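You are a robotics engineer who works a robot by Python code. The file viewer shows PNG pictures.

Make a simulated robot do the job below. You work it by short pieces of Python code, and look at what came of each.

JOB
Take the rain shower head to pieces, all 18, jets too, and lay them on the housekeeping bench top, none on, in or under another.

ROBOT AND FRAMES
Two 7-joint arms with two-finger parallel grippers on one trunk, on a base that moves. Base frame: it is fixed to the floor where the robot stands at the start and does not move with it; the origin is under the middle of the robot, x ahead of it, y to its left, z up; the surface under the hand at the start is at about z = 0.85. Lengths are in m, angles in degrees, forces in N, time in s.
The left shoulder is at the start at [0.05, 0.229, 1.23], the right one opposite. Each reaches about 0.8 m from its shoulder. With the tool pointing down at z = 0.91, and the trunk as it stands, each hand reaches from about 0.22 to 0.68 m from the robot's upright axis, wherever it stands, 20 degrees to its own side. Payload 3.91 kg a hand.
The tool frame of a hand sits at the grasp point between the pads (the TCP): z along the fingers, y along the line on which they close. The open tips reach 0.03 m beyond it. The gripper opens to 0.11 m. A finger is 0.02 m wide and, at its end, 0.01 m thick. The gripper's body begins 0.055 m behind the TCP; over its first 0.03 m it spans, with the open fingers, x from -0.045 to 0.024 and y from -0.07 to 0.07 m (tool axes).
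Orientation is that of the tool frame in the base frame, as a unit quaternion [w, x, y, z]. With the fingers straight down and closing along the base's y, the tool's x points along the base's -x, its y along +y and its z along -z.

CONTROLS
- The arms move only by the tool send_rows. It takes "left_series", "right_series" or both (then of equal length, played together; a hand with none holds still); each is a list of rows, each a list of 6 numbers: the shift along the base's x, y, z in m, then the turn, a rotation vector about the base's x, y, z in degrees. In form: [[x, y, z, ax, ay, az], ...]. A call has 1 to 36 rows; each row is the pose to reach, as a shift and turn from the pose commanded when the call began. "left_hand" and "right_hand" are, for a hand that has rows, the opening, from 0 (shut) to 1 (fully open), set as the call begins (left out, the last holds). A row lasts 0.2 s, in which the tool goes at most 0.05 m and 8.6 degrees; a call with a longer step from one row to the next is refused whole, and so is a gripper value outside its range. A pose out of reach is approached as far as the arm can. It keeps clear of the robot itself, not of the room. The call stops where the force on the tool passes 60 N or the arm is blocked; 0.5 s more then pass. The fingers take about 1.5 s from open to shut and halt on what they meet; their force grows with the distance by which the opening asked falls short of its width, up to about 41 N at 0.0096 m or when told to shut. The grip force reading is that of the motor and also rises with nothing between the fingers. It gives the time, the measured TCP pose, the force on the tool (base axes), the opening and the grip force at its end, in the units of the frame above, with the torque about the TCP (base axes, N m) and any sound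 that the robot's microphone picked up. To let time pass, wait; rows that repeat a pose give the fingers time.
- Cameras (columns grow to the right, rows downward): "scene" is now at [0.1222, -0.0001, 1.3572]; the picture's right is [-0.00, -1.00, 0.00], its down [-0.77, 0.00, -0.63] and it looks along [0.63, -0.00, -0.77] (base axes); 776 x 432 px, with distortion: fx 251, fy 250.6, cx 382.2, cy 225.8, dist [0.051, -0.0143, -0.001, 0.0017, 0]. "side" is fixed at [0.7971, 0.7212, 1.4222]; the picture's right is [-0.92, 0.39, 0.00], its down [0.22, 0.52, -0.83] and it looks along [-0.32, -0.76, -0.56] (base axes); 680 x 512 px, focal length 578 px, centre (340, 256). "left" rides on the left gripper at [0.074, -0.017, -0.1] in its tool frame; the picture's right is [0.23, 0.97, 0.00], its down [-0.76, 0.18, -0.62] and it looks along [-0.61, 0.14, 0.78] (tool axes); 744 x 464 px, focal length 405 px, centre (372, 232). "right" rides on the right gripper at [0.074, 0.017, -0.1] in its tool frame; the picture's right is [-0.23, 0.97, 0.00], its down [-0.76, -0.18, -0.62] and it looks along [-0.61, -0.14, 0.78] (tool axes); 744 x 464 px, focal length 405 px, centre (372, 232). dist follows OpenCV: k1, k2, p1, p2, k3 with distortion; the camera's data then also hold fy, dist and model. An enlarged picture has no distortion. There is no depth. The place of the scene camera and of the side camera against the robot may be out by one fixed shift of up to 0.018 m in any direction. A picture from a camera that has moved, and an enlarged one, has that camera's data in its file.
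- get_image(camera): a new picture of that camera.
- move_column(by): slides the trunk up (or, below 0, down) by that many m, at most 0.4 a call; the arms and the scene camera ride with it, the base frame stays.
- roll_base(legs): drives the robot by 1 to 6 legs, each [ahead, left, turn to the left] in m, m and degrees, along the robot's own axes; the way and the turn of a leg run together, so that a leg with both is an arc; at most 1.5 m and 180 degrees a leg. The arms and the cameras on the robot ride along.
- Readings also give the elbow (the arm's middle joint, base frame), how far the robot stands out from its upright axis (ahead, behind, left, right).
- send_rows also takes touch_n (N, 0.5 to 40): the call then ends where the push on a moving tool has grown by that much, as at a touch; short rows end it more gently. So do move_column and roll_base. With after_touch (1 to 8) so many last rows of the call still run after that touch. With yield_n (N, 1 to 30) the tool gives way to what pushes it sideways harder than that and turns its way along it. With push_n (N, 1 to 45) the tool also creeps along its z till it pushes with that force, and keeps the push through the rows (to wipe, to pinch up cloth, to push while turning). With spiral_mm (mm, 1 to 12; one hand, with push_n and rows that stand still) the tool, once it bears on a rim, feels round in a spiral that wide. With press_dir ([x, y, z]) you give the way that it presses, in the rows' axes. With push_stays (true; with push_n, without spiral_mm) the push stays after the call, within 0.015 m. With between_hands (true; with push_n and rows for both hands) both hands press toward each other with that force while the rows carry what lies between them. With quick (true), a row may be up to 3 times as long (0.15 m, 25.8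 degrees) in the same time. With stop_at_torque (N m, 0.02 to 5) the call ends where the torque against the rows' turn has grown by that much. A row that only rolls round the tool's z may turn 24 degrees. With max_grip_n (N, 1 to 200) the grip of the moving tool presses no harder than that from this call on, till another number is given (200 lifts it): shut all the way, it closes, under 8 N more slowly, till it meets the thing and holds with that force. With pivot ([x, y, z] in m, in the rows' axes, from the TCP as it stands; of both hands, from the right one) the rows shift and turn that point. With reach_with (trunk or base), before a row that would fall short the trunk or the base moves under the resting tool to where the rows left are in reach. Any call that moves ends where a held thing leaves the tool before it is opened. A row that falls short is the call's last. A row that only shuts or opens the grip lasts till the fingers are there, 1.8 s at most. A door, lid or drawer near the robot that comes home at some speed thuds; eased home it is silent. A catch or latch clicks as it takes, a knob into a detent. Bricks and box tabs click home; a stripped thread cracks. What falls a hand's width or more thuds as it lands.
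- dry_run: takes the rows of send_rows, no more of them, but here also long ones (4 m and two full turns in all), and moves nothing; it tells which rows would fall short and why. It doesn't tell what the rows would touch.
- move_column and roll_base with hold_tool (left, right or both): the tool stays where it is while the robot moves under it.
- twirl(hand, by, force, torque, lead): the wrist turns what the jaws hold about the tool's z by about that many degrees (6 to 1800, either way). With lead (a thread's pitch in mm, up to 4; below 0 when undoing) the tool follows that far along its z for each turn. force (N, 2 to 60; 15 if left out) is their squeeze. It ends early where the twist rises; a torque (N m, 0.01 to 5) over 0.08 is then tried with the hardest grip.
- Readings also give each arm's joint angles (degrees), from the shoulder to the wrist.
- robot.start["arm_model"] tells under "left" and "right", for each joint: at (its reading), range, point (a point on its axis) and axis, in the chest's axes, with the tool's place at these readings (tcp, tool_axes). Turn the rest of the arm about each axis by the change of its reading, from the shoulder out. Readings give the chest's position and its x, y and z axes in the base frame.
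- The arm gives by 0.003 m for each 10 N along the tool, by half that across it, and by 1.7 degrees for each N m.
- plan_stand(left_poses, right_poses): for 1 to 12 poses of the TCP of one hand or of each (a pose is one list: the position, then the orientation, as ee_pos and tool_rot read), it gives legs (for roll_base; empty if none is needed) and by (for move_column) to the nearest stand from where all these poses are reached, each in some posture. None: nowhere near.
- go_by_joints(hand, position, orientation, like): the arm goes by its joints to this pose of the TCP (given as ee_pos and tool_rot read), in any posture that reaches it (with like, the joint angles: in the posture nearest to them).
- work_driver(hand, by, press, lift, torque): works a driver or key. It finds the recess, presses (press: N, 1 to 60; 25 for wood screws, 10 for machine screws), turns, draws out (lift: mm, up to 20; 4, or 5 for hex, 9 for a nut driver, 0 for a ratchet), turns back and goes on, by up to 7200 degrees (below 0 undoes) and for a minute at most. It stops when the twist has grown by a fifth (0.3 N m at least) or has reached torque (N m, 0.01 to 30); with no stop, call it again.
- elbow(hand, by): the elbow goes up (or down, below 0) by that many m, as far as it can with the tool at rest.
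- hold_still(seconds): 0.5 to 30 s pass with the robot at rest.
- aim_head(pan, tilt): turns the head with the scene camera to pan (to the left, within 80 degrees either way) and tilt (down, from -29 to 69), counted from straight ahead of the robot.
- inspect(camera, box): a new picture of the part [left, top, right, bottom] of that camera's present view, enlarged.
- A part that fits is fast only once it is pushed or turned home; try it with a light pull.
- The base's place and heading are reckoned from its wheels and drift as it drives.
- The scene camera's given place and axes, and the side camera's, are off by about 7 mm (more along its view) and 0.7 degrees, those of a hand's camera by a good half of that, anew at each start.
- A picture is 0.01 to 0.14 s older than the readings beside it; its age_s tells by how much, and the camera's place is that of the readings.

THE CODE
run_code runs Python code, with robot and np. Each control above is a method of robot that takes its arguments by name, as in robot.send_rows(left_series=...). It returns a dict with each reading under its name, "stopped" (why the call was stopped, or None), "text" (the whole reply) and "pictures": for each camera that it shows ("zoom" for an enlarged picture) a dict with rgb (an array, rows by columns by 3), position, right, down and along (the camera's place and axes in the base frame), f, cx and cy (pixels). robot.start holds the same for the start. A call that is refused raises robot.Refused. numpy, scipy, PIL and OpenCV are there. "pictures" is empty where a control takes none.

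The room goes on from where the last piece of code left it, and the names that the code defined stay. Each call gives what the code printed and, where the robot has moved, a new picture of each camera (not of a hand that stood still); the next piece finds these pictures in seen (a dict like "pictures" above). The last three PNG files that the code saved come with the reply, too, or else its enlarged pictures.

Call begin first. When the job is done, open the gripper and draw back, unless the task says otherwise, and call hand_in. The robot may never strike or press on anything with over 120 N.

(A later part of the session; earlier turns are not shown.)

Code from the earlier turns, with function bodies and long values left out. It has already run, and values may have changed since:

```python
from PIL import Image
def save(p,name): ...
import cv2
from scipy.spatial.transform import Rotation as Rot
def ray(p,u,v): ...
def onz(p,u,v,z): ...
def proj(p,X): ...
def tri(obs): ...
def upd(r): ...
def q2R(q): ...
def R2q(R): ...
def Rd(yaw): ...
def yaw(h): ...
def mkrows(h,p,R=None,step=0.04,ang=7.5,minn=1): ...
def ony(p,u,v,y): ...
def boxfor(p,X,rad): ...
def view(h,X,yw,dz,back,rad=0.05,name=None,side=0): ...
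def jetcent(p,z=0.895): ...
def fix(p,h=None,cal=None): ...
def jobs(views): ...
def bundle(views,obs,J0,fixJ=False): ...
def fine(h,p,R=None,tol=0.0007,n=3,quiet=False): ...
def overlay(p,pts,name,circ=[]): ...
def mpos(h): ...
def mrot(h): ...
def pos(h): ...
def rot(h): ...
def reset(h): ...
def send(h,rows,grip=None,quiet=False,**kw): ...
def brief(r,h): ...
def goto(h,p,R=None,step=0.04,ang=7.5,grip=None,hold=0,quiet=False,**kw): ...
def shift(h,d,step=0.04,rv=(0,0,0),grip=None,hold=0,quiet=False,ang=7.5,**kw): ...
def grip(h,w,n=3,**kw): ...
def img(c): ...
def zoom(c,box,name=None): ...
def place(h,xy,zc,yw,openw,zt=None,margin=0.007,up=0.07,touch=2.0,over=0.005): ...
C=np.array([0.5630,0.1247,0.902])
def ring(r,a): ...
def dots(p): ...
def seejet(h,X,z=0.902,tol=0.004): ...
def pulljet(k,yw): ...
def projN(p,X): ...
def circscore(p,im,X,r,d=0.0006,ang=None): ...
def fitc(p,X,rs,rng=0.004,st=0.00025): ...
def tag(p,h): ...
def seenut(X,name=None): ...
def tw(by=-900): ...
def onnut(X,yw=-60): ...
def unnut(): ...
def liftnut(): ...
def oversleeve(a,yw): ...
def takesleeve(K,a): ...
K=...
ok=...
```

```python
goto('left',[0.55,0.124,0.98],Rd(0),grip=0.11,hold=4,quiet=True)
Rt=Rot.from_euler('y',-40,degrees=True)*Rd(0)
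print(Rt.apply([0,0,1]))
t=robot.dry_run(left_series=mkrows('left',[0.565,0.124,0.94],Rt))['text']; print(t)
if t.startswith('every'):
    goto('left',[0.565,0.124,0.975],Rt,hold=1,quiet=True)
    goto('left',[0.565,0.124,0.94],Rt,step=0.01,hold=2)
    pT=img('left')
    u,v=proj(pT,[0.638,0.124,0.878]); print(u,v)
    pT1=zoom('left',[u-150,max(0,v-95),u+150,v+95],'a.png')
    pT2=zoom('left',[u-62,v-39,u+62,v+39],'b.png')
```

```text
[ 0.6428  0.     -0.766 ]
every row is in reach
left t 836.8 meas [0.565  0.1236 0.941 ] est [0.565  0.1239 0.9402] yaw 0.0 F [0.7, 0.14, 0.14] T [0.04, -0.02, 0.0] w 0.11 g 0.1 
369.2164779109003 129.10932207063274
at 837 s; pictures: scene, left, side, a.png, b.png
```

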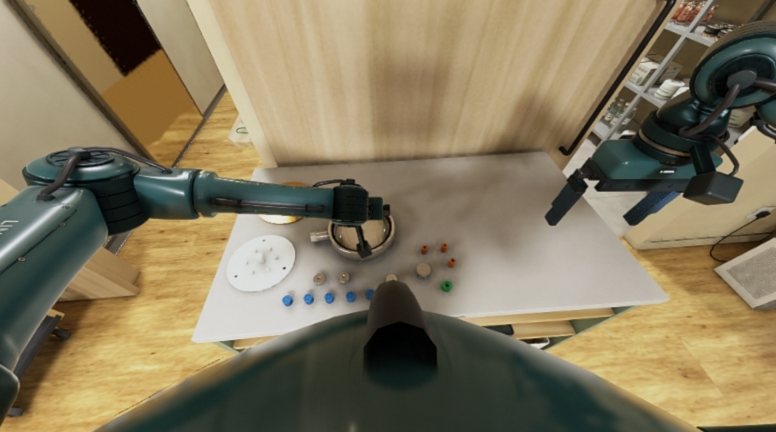

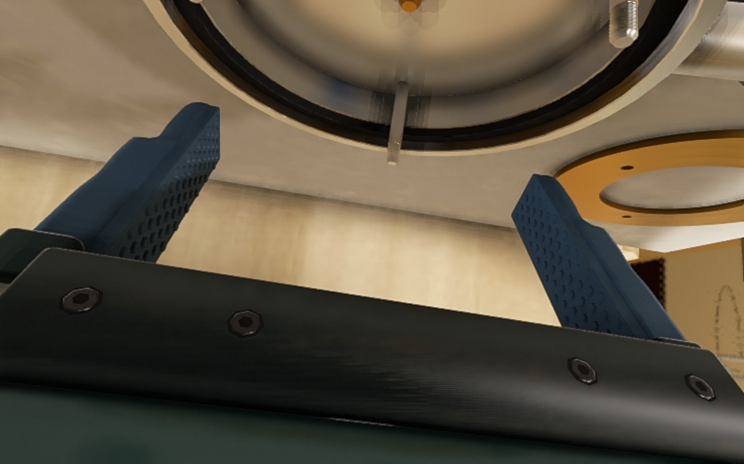

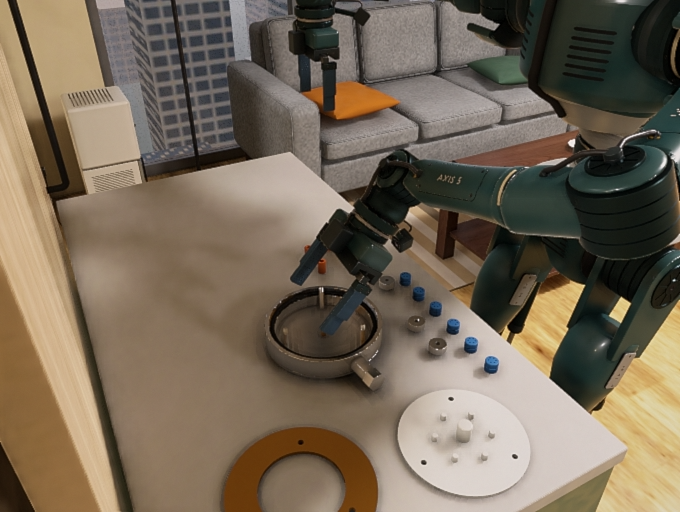

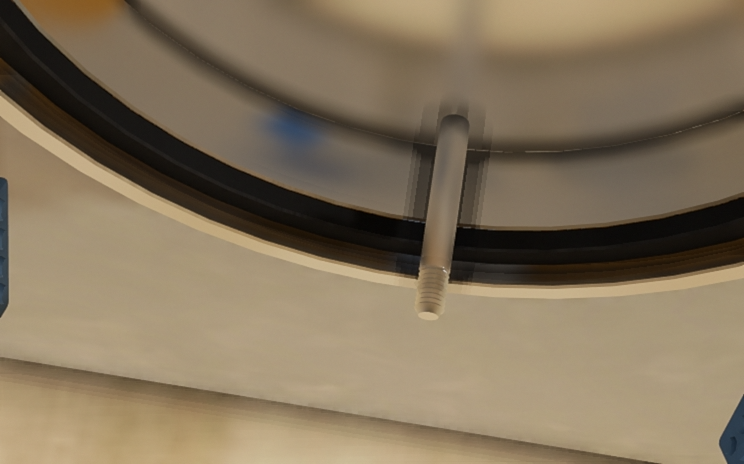

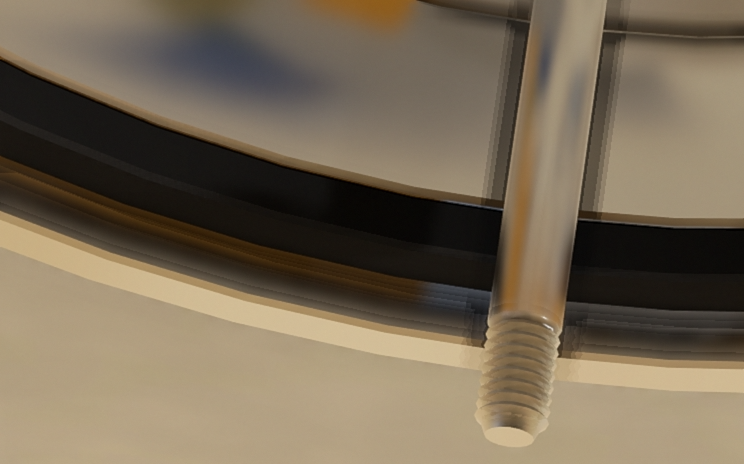

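```python
g=(255*(pT2['rgb']/255.)**0.45).astype(np.uint8); Image.fromarray(g[::-1,::-1]).save('a.png')
def onr(p,u,v,r):
    o,d=ray(p,u,v); a=d[:2]@d[:2]; b=2*d[:2]@(o[:2]-C[:2]); c=(o[:2]-C[:2])@(o[:2]-C[:2])-r*r
    t=(-b+np.sqrt(b*b-4*a*c))/(2*a); return (o+t*d)[2]
for v in (35,215,226,278,310,362,389):
    print(v,[round(onr(pT2,680,v,r),4) for r in (0.071,0.073,0.079,0.080,0.086)])
print(pT2['rgb'][200:400:4,680].tolist())
# top view of the near side
goto('left',[0.565,0.124,0.975],Rt,quiet=True)
goto('left',[0.545,0.124,0.945],Rd(0),hold=2)
pU=img('left'); u,v=proj(pU,[0.489,0.115,0.878]); print(u,v,pU['position'])
pU1=zoom('left',[u-90,max(0,v-56),u+90,max(0,v-56)+112])
g=(255*(pU1['rgb']/255.)**0.5).astype(np.uint8); Image.fromarray(g).save('b.png')
```

```text
35 [np.float64(0.8566), np.float64(0.8553), np.float64(0.8516), np.float64(0.851), np.float64(0.8473)]
215 [np.float64(0.8738), np.float64(0.8728), np.float64(0.8696), np.float64(0.8691), np.float64(0.8659)]
226 [np.float64(0.8749), np.float64(0.8738), np.float64(0.8707), np.float64(0.8701), np.float64(0.867)]
278 [np.float64(0.8797), np.float64(0.8787), np.float64(0.8757), np.float64(0.8752), np.float64(0.8722)]
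310 [np.float64(0.8827), np.float64(0.8817), np.float64(0.8788), np.float64(0.8783), np.float64(0.8754)]
362 [np.float64(0.8874), np.float64(0.8865), np.float64(0.8838), np.float64(0.8833), np.float64(0.8806)]
389 [np.float64(0.8899), np.float64(0.889), np.float64(0.8863), np.float64(0.8859), np.float64(0.8832)]
[[162, 147, 122], [162, 146, 121], [162, 146, 120], [162, 147, 121], [164, 149, 123], [106, 85, 58], [97, 77, 54], [38, 34, 30], [12, 11, 8], [13, 12, 9], [14, 12, 9], [13, 11, 9], [13, 11, 9], [14, 12, 9], [14, 12, 11], [13, 11, 10], [12, 10, 9], [13, 11, 10], [15, 12, 10], [24, 20, 17], [26, 22, 20], [27, 22, 16], [26, 21, 16], [25, 21, 15], [25, 21, 16], [26, 21, 15], [24, 20, 15], [19, 15, 11], [81, 76, 70], [63, 59, 54], [61, 57, 53], [52, 48, 44], [73, 68, 62], [48, 44, 40], [42, 37, 33], [48, 42, 35], [59, 52, 42], [72, 63, 51], [70, 60, 49], [92, 80, 64], [152, 128, 97], [164, 135, 96], [208, 184, 146], [208, 185, 147], [207, 184, 146], [207, 186, 146], [207, 185, 146], [208, 185, 147], [175, 158, 128], [176, 160, 131]]
left t 839.3 meas [0.5447 0.123  0.9448] est [0.5449 0.1238 0.945 ] yaw -0.0 F [0.15, 0.21, 0.0] T [0.0, -0.02, -0.02] w 0.11 g 0.0 
393.6967092570269 -23.98625840086254 [0.4734 0.1031 1.0476]
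at 839 s; pictures: scene, left, side, a.png, b.png
```

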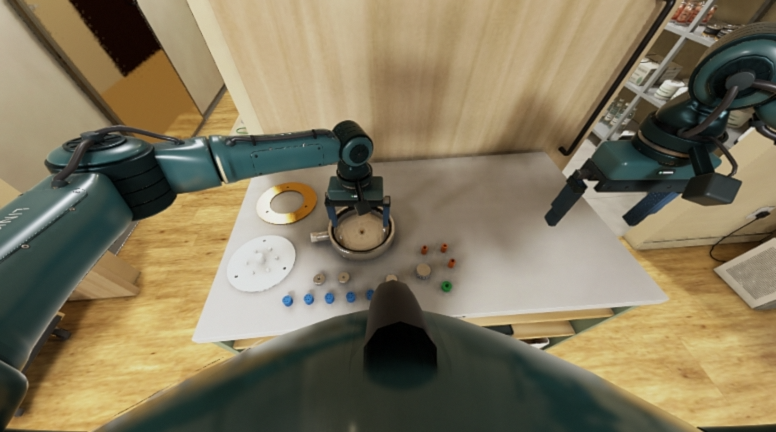

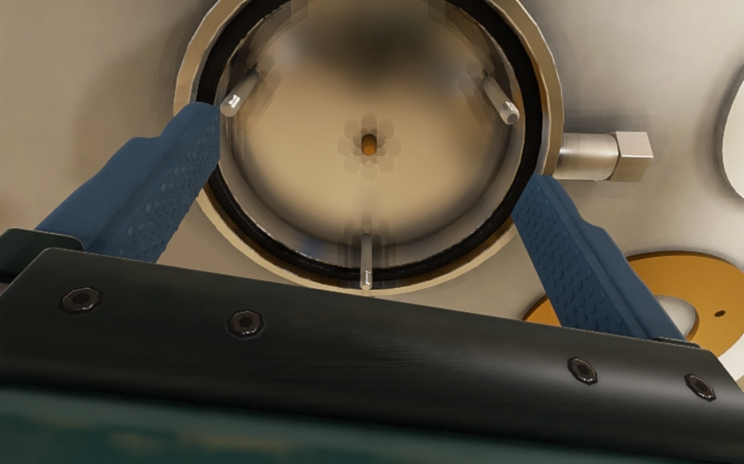

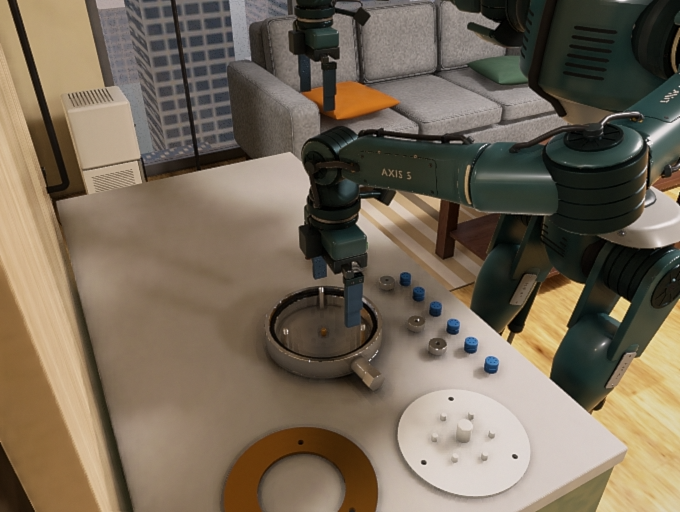

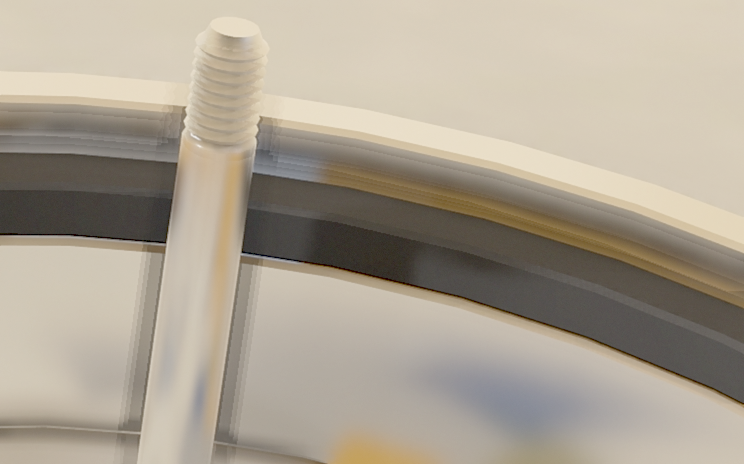

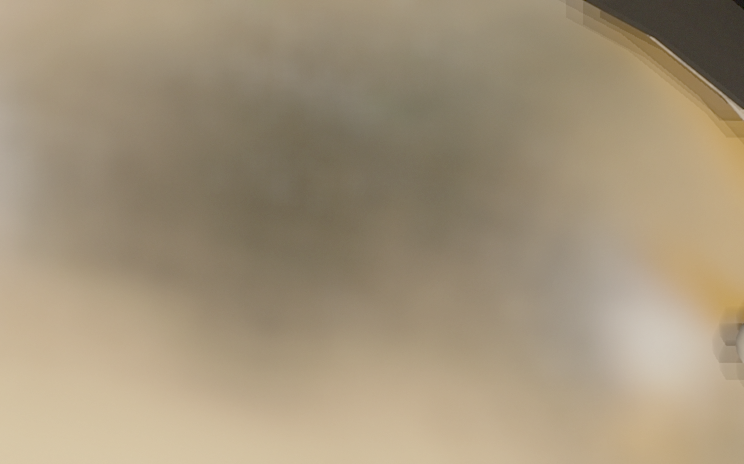

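```python
AG=191.4; YG=-78.6
uG=np.array([np.cos(np.radians(AG)),np.sin(np.radians(AG)),0])
G=ring(0.081,AG)
goto('left',[*G[:2],0.95],Rd(YG),grip=0.032,hold=6,quiet=True)
goto('left',[*G[:2],0.922],Rd(YG),step=0.007,hold=2)
p=zoom('left',[220,20,620,270])
Cc=fitc(p,[C[0],C[1],0.884],[(0.080,1),(0.086,1)],rng=0.003,st=0.0005); print(Cc)
r=goto('left',[*G[:2],0.9015],Rd(YG),step=0.002,touch_n=2.5,hold=1)
p=zoom('left',[290,90,490,215])
overlay(p,[],'a.png',[(Cc,0.080),(Cc,0.086),(Cc-[0,0,0.005],0.073),(Cc-[0,0,0.010],0.071)])
zoom('side',[318,270,412,365],'b.png')
```

```text
left t 844.6 meas [0.485  0.1087 0.9222] est [0.4852 0.1081 0.922 ] yaw -78.6 F [0.48, 0.05, -0.06] T [-0.02, 0.01, 0.01] w 0.0327 g 0.0 
[0.5636 0.1255 0.884 ]
left t 847.2 meas [0.4851 0.1083 0.9018] est [0.4852 0.1081 0.9016] yaw -78.6 F [-0.7, -0.4, 0.3] T [-0.01, 0.01, 0.02] w 0.0327 g 0.0
at 847 s; pictures: scene, left, side, a.png, b.png
```

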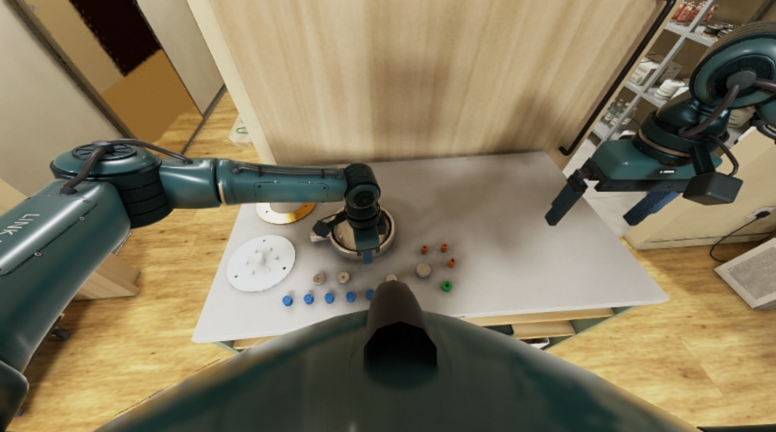

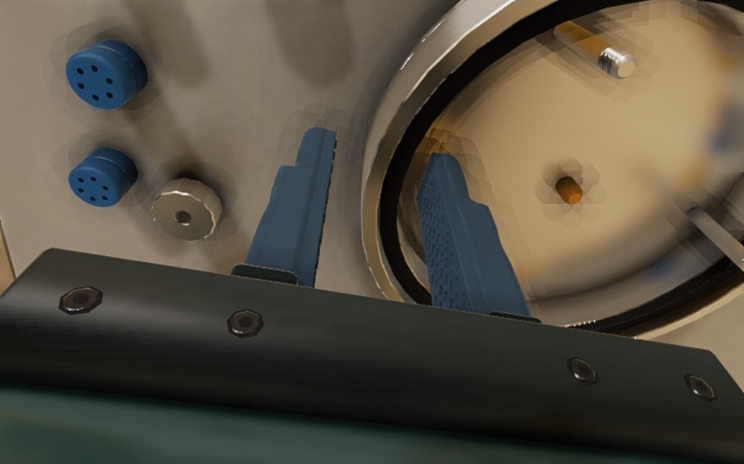

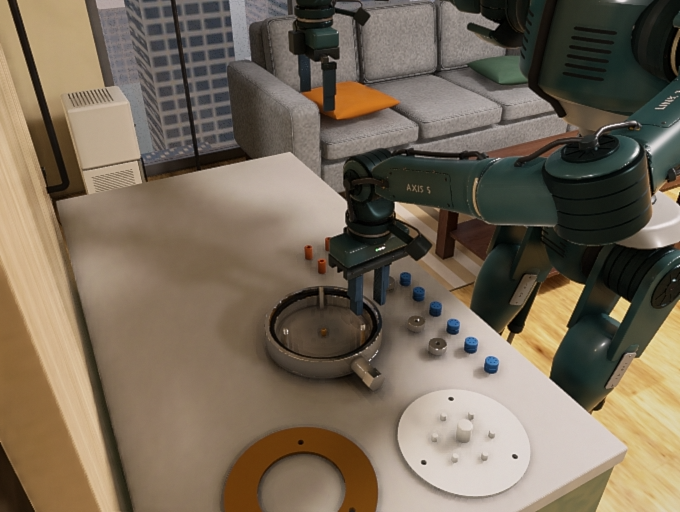

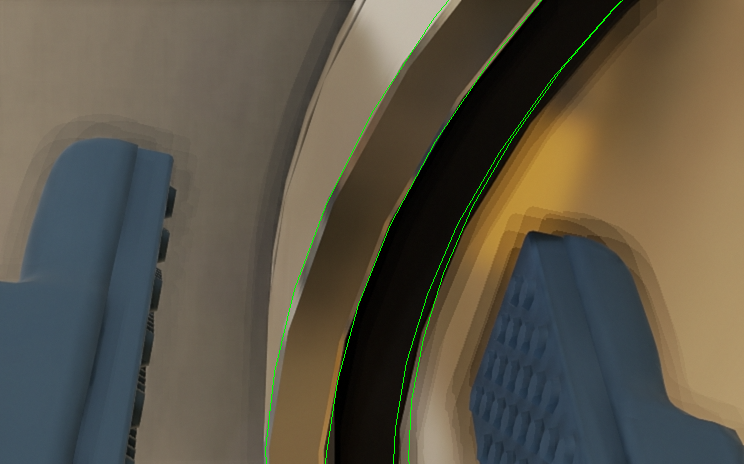

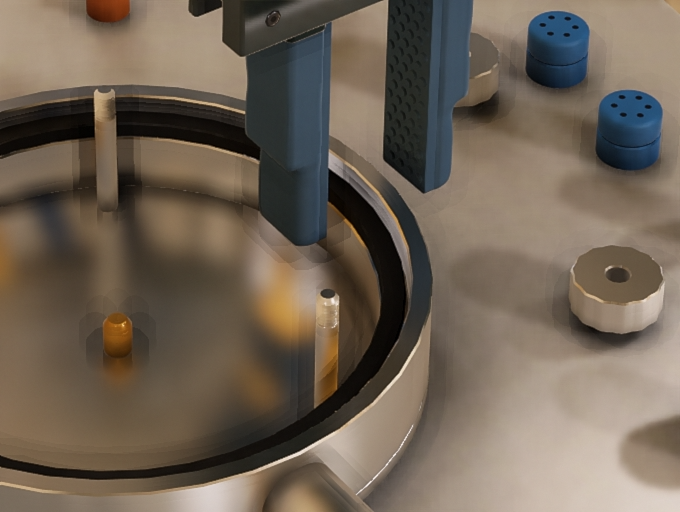

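```python
def pair():
    a=zoom('left',[290,90,490,215])['rgb']; b=zoom('side',[318,270,412,365])['rgb']
    a=(255*(a/255.)**0.7).astype(np.uint8); b=(255*(b/255.)**0.7).astype(np.uint8)
    return np.hstack([cv2.resize(a,(500,312)),cv2.resize(b,(414,312))])
r=grip('left',0.0,n=8,max_grip_n=2.5)
L=[pair()]
for i in range(3):
    r=shift('left',[0,0,0.002],step=0.0005,hold=2,touch_n=5)
    L.append(pair())
    if r['stopped']: break
Image.fromarray(np.vstack(L[:2])).save('a.png')
if len(L)>2: Image.fromarray(np.vstack(L[2:])).save('b.png')
```

```text
left t 853.8 meas [0.4869 0.1079 0.9016] est [0.4855 0.108  0.9016] yaw -78.6 F [3.25, 1.34, -0.23] T [0.03, -0.15, 0.0] w 0.0152 g 2.9 
left t 855.3 meas [0.4867 0.1077 0.9032] est [0.4858 0.108  0.9035] yaw -78.6 F [5.64, 0.82, -0.26] T [0.06, -0.14, 0.02] w 0.0153 g 2.6 
left t 856.9 meas [0.4862 0.1081 0.9042] est [0.4858 0.108  0.9052] yaw -78.7 F [3.4, 0.0, -2.7] T [-0.01, -0.1, 0.0] w 0.0121 g 4.4 
left t 858.4 meas [0.4859 0.1083 0.9049] est [0.4859 0.108  0.9068] yaw -78.7 F [3.77, -0.66, -5.58] T [0.01, -0.1, -0.02] w 0.0121 g 4.9
at 858 s; pictures: scene, left, side, a.png, b.png
```

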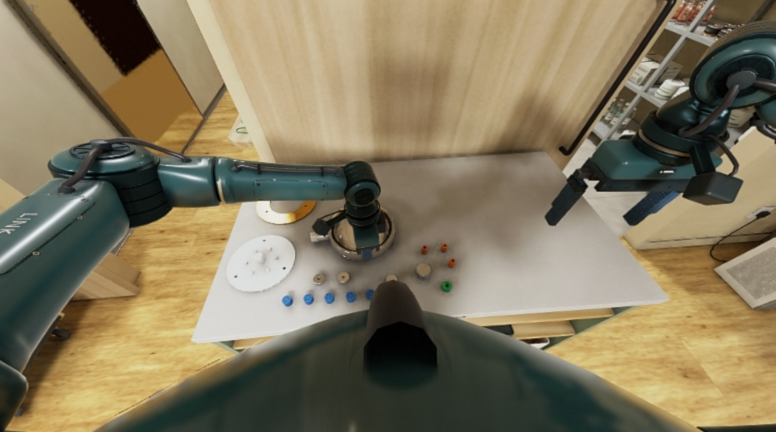

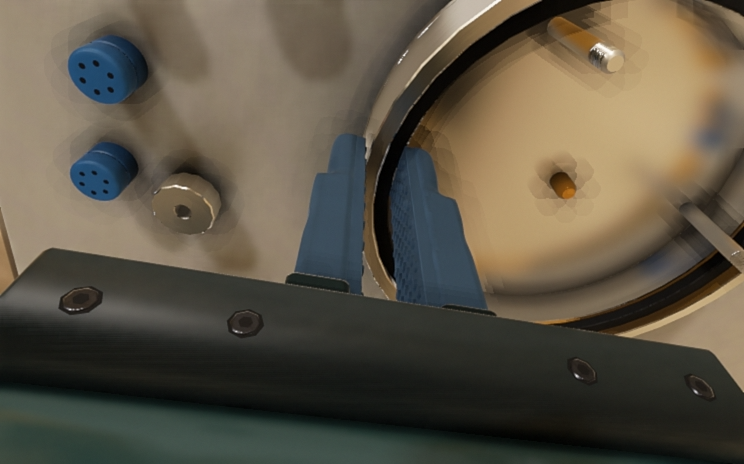

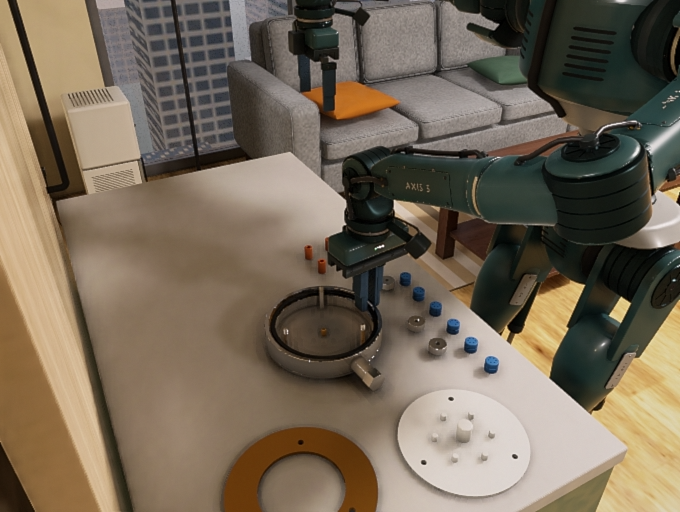

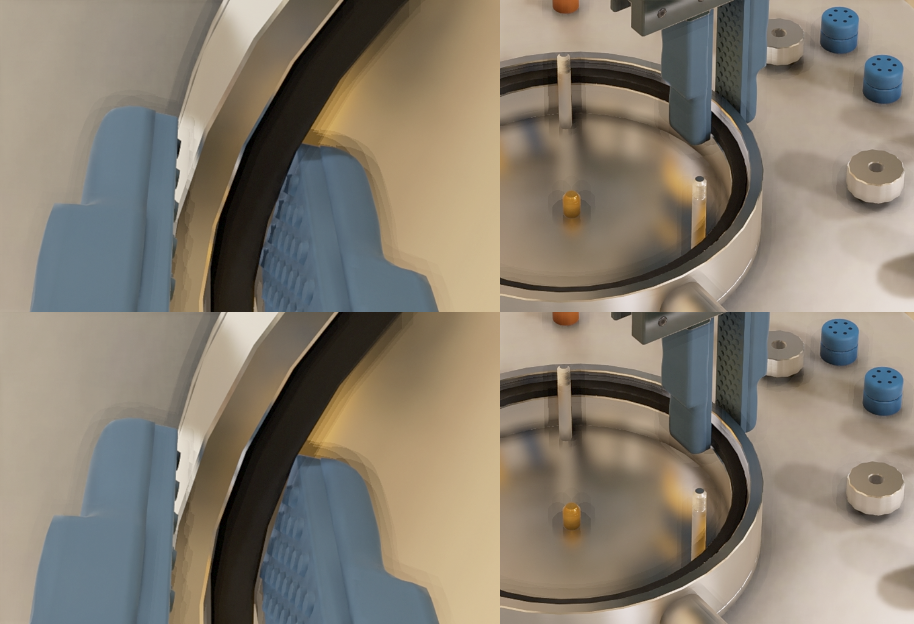

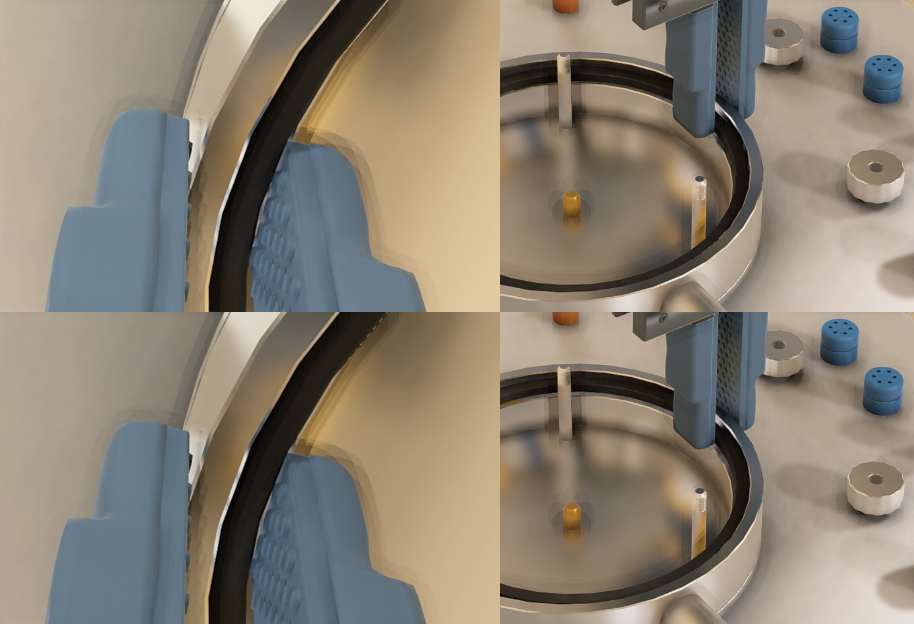

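```python
L=[]
for i in range(2):
    r=shift('left',[0,0,0.0015],step=0.0005,hold=2,touch_n=4)
    L.append(pair())
    if r['stopped']: break
Image.fromarray(np.vstack(L)).save('a.png')
zoom('side',[258,270,392,395],'b.png')
```

```text
left t 861.6 meas [0.4858 0.1083 0.9047] est [0.4858 0.1081 0.9076] yaw -78.7 F [3.31, 0.36, -5.37] T [-0.02, -0.11, 0.01] w 0.0121 g 4.8 
left t 863.0 meas [0.4863 0.1081 0.9073] est [0.4859 0.1081 0.9087] yaw -78.7 F [3.89, 0.75, -6.69] T [0.03, -0.1, 0.04] w 0.0121 g 4.2
at 864 s; pictures: scene, side, a.png, b.png
```

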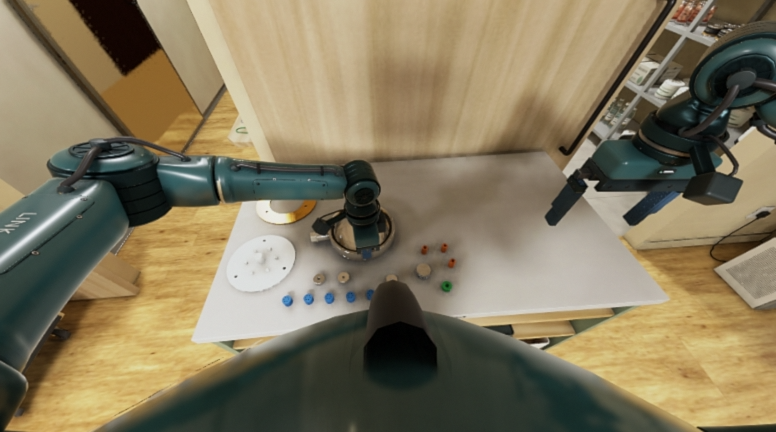

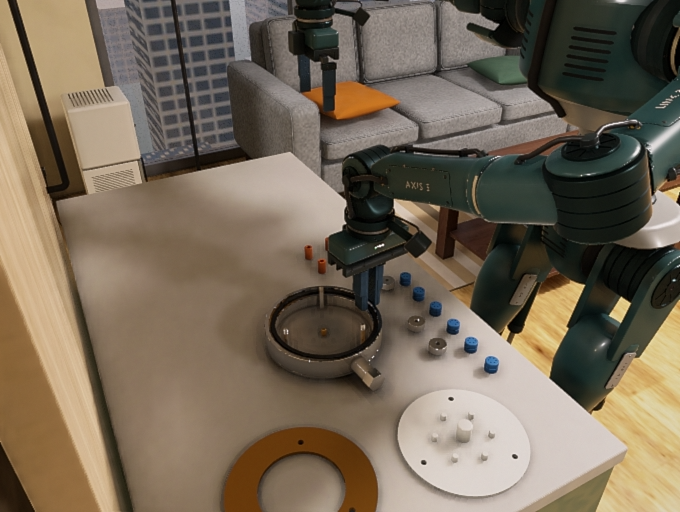

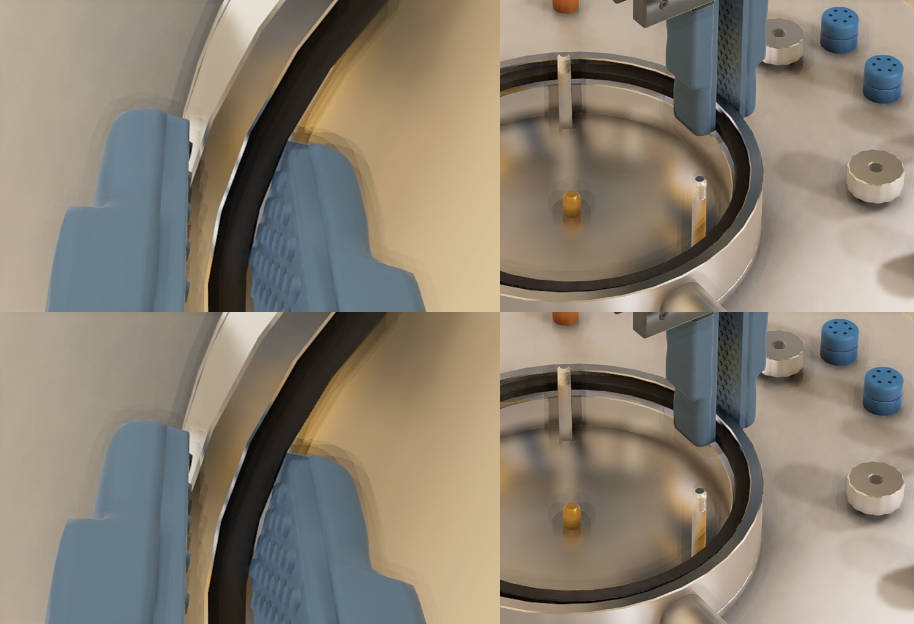

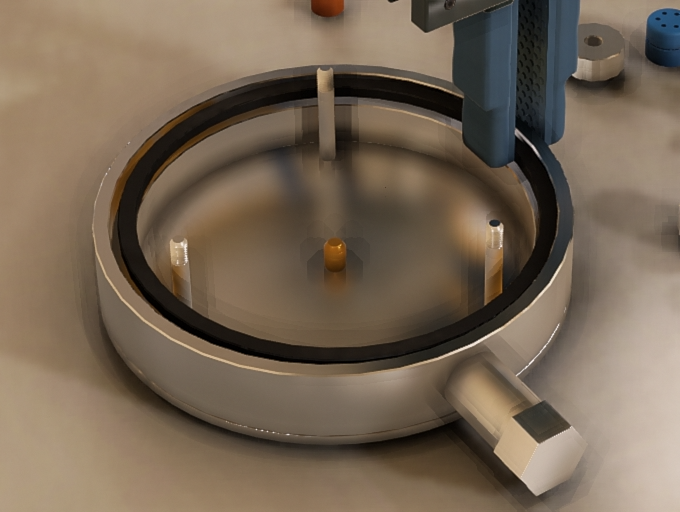

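```python
L=[]
for i in range(3):
    r=shift('left',[0,0,0.002],step=0.0005,hold=2,touch_n=5)
    L.append(pair())
    if r['stopped']: break
Image.fromarray(np.vstack(L)).save('a.png')
zoom('side',[258,270,392,395],'b.png')
```

```text
left t 866.9 meas [0.4867 0.11   0.908 ] est [0.4861 0.1085 0.9102] yaw -78.7 F [3.84, 0.94, -7.0] T [0.03, -0.08, -0.01] w 0.0121 g 5.1 
left t 868.8 meas [0.4853 0.1081 0.9131] est [0.4859 0.1084 0.9124] yaw -78.7 F [0.11, 0.09, 0.06] T [-0.03, 0.0, 0.04] w 0.0001 g 7.6 
left t 870.2 meas [0.4852 0.1082 0.9159] est [0.4858 0.1084 0.9147] yaw -78.7 F [-0.28, -0.51, 0.39] T [0.01, -0.02, -0.01] w 0.0001 g 7.5
at 870 s; pictures: scene, left, side, a.png, b.png
```

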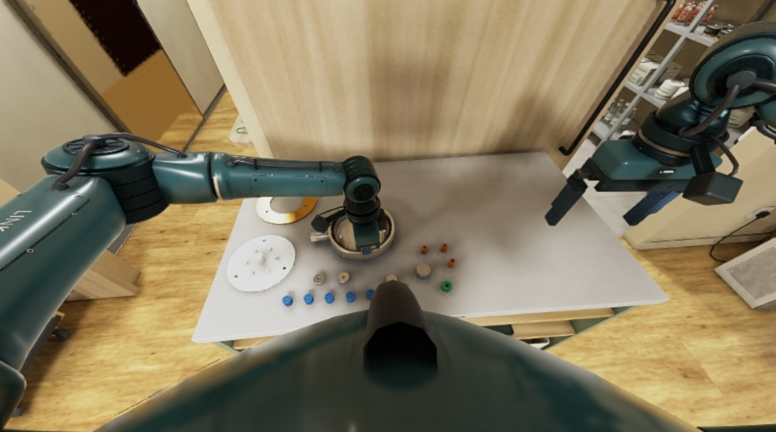

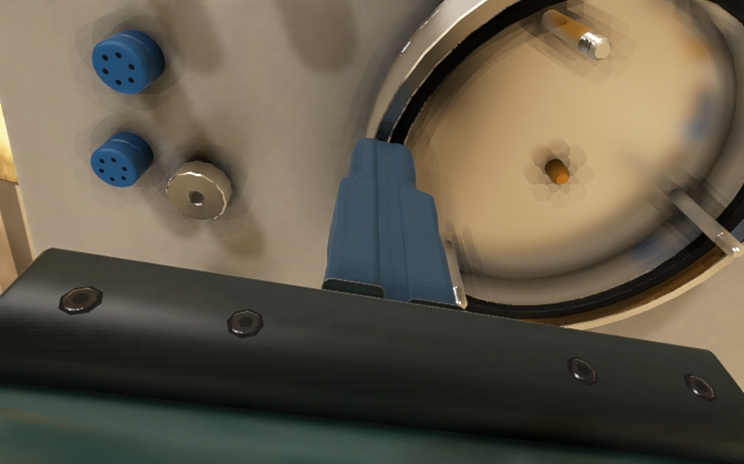

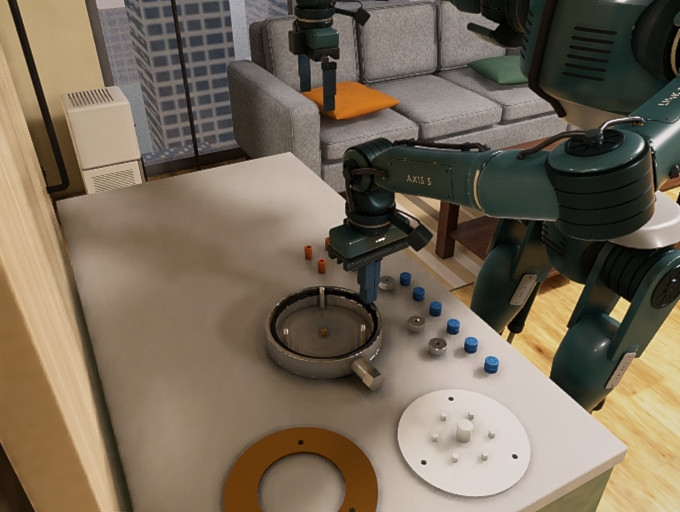

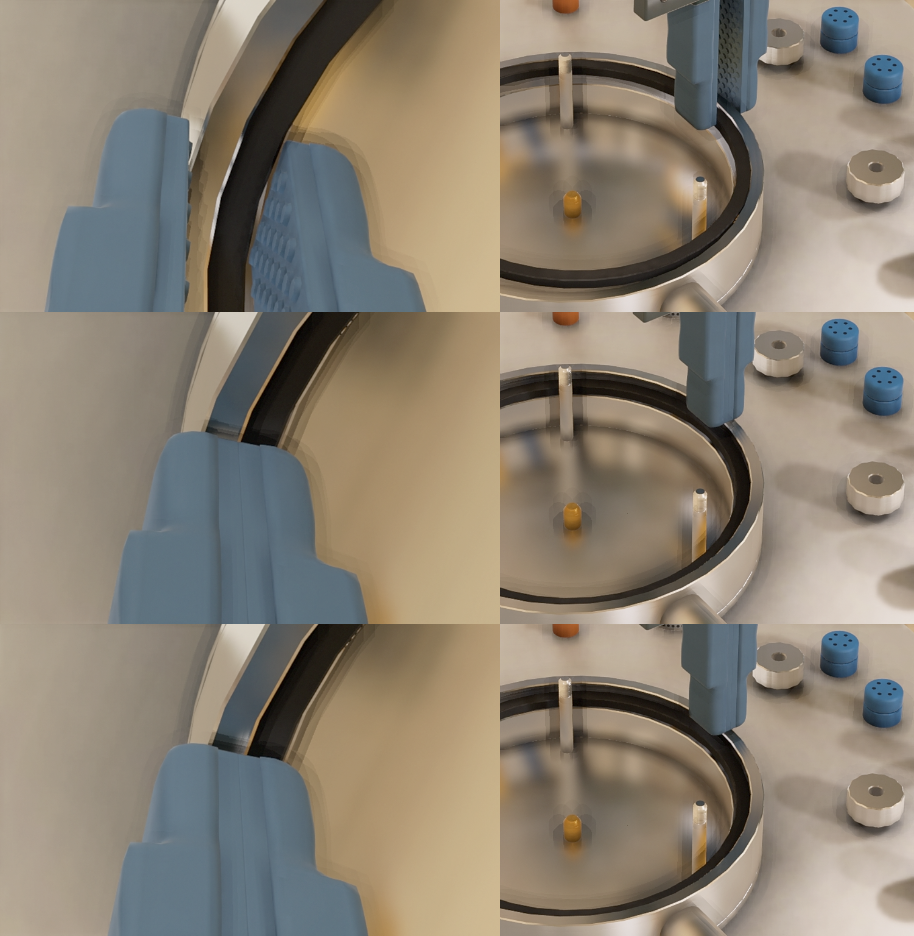

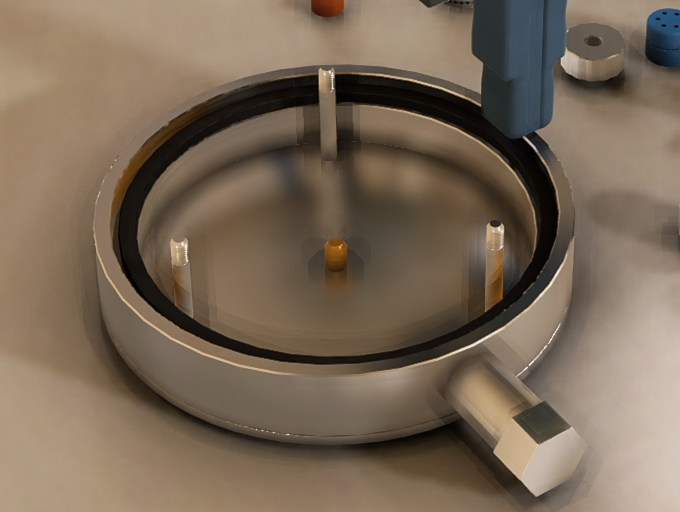

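```python
shift('left',[0,0,0.04],step=0.01,quiet=True)
AC=11.4; uC=np.array([np.cos(np.radians(AC)),np.sin(np.radians(AC)),0])
goto('left',[*(C-0.03*uC)[:2],0.96],Rd(AC),grip=0.096,hold=4,max_grip_n=20)
p=zoom('left',[130,0,630,312])
Cc=fitc(p,[C[0],C[1],0.884],[(0.080,1),(0.086,1)],rng=0.003,st=0.0005); print(Cc)
overlay(p,[],'a.png',[(Cc,0.080),(Cc,0.086)])
C[:2]=Cc[:2]
G=C+0.025*uC
goto('left',[*G[:2],0.945],Rd(AC),hold=1,quiet=True)
r=goto('left',[*G[:2],0.92],Rd(AC),step=0.004,touch_n=3,hold=1)
if not r['stopped']: r=goto('left',[*G[:2],0.9035],Rd(AC),step=0.001,touch_n=2.5,hold=1)
zoom('side',[258,270,392,395],'b.png')
```

```text
left t 874.9 meas [0.5341 0.1168 0.9607] est [0.535  0.1178 0.9601] yaw 11.4 F [0.01, 0.26, -0.21] T [-0.01, 0.01, 0.03] w 0.0955 g 0.1 
[0.5636 0.1235 0.884 ]
left t 877.6 meas [0.5861 0.128  0.9186] est [0.5877 0.1284 0.9197] yaw 11.4 F [0.0, 0.2, -0.3] T [-0.02, 0.0, 0.02] w 0.0955 g 0.1 
left t 881.4 meas [0.589  0.1294 0.9056] est [0.5883 0.1286 0.9039] yaw 11.4 F [-0.1, 0.2, -0.5] T [0.01, 0.02, 0.01] w 0.0955 g 0.1
at 881 s; pictures: scene, left, side, a.png, b.png
```

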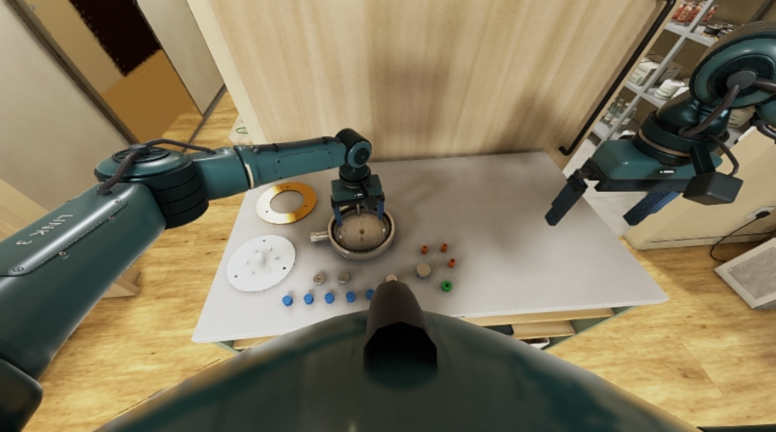

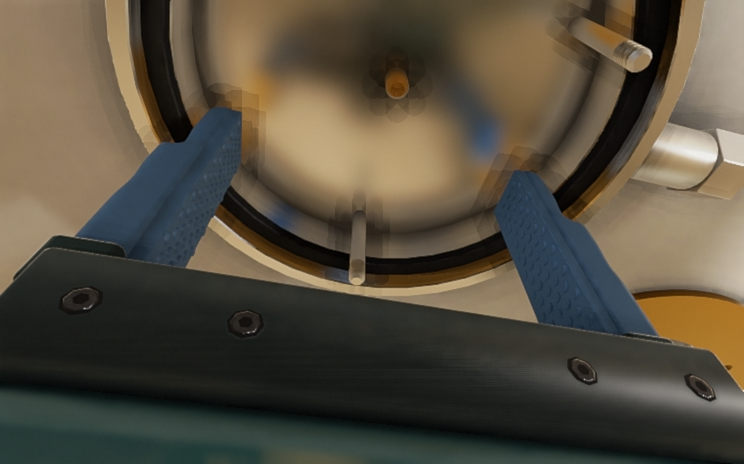

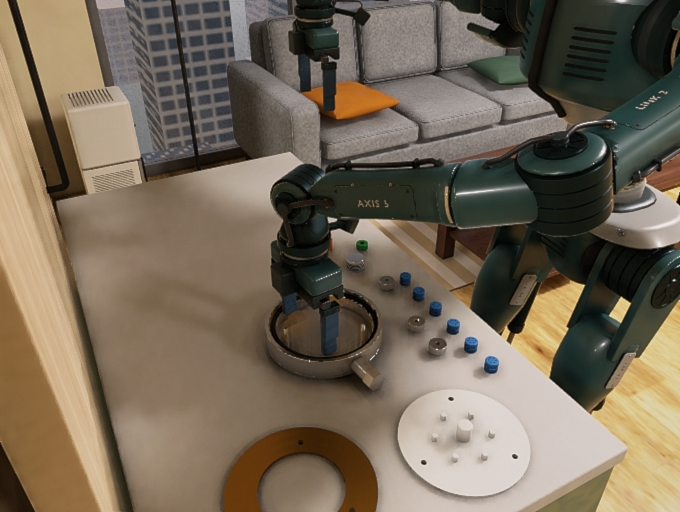

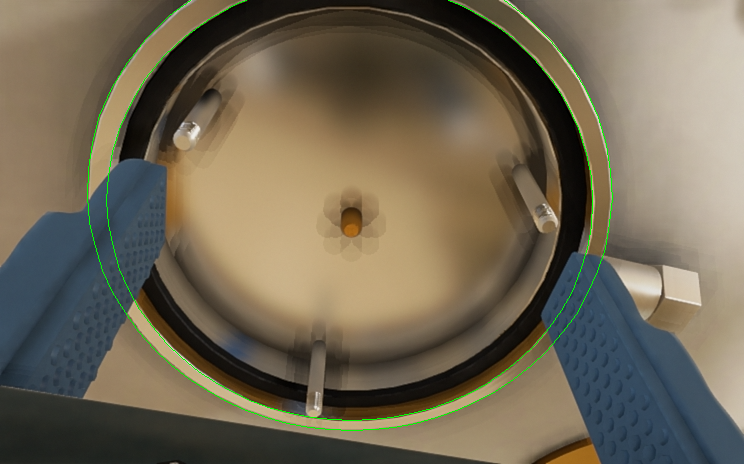

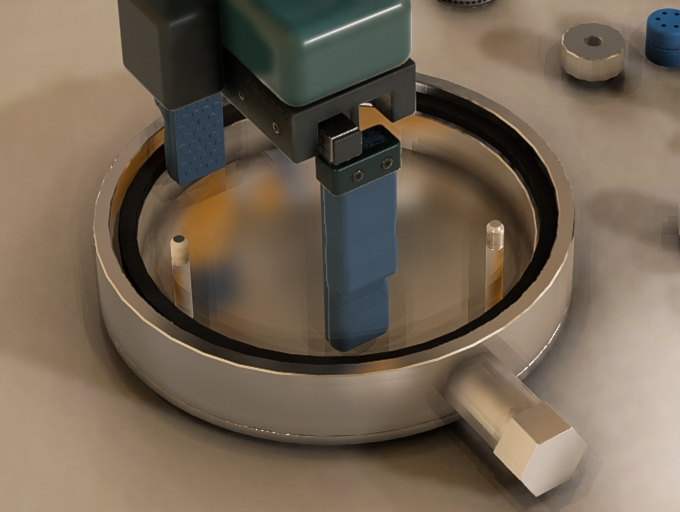

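```python
r=shift('left',[0,0,-0.001],step=0.0005,hold=2,touch_n=2.5)
r=grip('left',0.104,n=4)
r=grip('left',0.11,n=4)
zoom('left',[100,20,660,300],'a.png')
zoom('side',[258,270,392,395],'b.png')
```

```text
left t 882.4 meas [0.5878 0.1289 0.9039] est [0.5882 0.1287 0.9031] yaw 11.4 F [0.24, -0.06, -0.2] T [0.02, 0.01, 0.01] w 0.0955 g 0.0 
left t 883.6 meas [0.5876 0.1289 0.9039] est [0.5881 0.1287 0.9033] yaw 11.4 F [0.16, -0.14, 0.17] T [0.02, -0.03, -0.01] w 0.1037 g 0.1 
left t 884.8 meas [0.5876 0.1286 0.9039] est [0.588  0.1287 0.9034] yaw 11.4 F [0.32, -0.5, 0.07] T [-0.03, -0.04, 0.01] w 0.1067 g 0.1
at 885 s; pictures: scene, left, side, a.png, b.png
```

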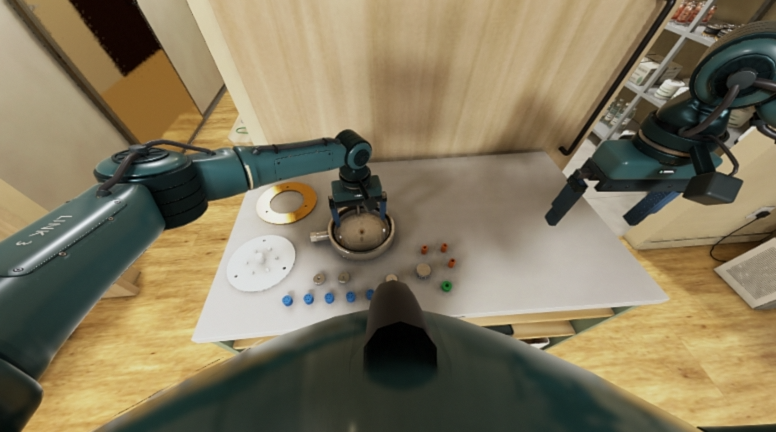

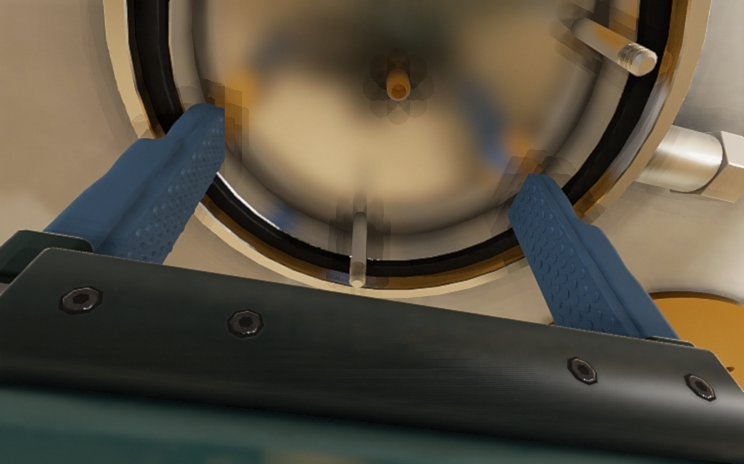

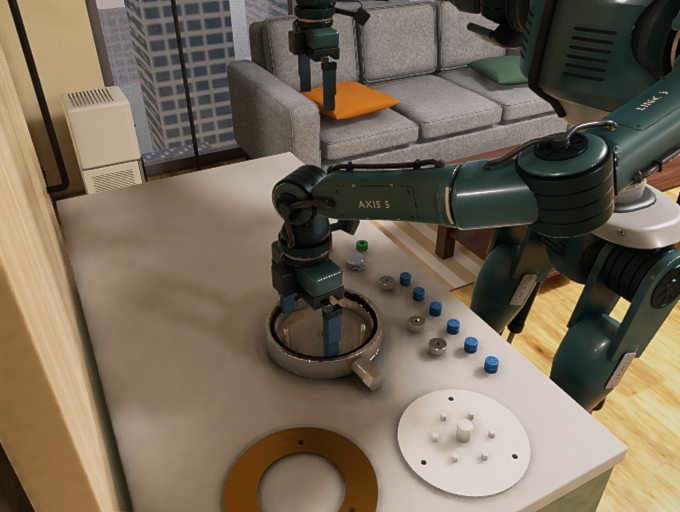

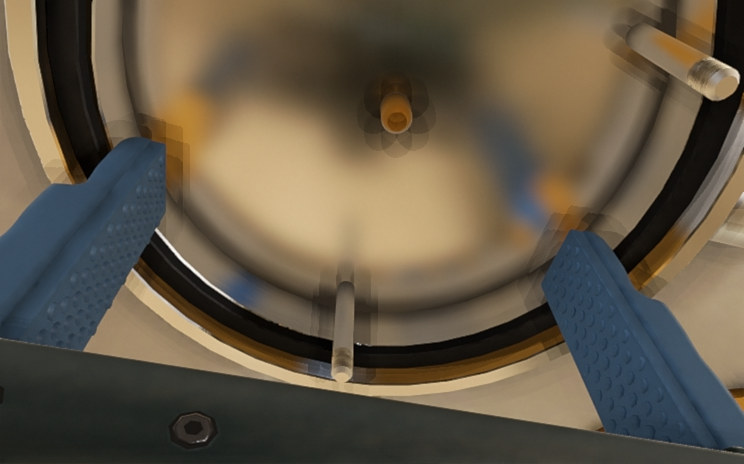

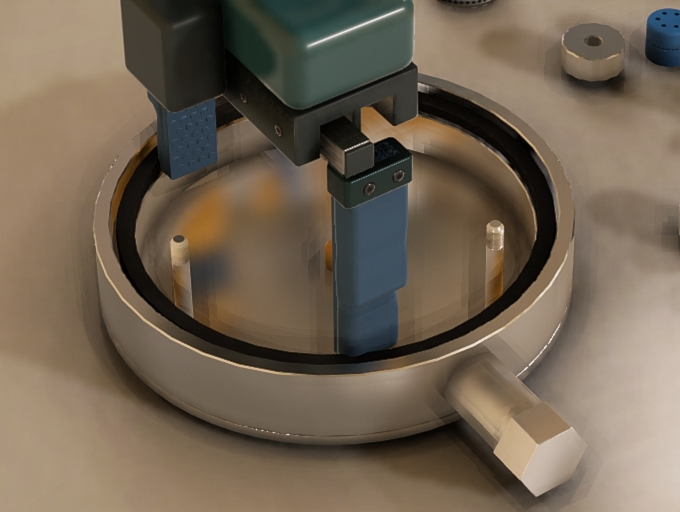

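```python
def pair2():
    a=zoom('left',[100,0,700,310])['rgb']; b=zoom('side',[258,275,392,385])['rgb']
    a=(255*(a/255.)**0.7).astype(np.uint8); b=(255*(b/255.)**0.7).astype(np.uint8)
    return np.hstack([cv2.resize(a,(560,350)),cv2.resize(b,(465,350))])
L=[]
for i in range(3):
    r=shift('left',[0,0,0.0025],step=0.0005,hold=2,touch_n=6)
    L.append(pair2())
    if r['stopped']: break
Image.fromarray(np.vstack(L)).save('a.png')
```

```text
left t 886.4 meas [0.5881 0.1291 0.9058] est [0.588  0.1288 0.9059] yaw 11.5 F [-0.26, 0.14, -0.19] T [-0.01, -0.03, -0.01] w 0.1068 g 0.0 
left t 888.0 meas [0.5884 0.1287 0.9088] est [0.5881 0.1288 0.9085] yaw 11.5 F [0.1, -0.06, -0.22] T [-0.03, 0.01, -0.02] w 0.1068 g 0.0 
left t 889.6 meas [0.589  0.129  0.9114] est [0.5883 0.1288 0.9111] yaw 11.5 F [0.34, 0.82, -0.24] T [0.02, 0.01, -0.03] w 0.1068 g 0.0
at 890 s; pictures: scene, left, side, a.png
```

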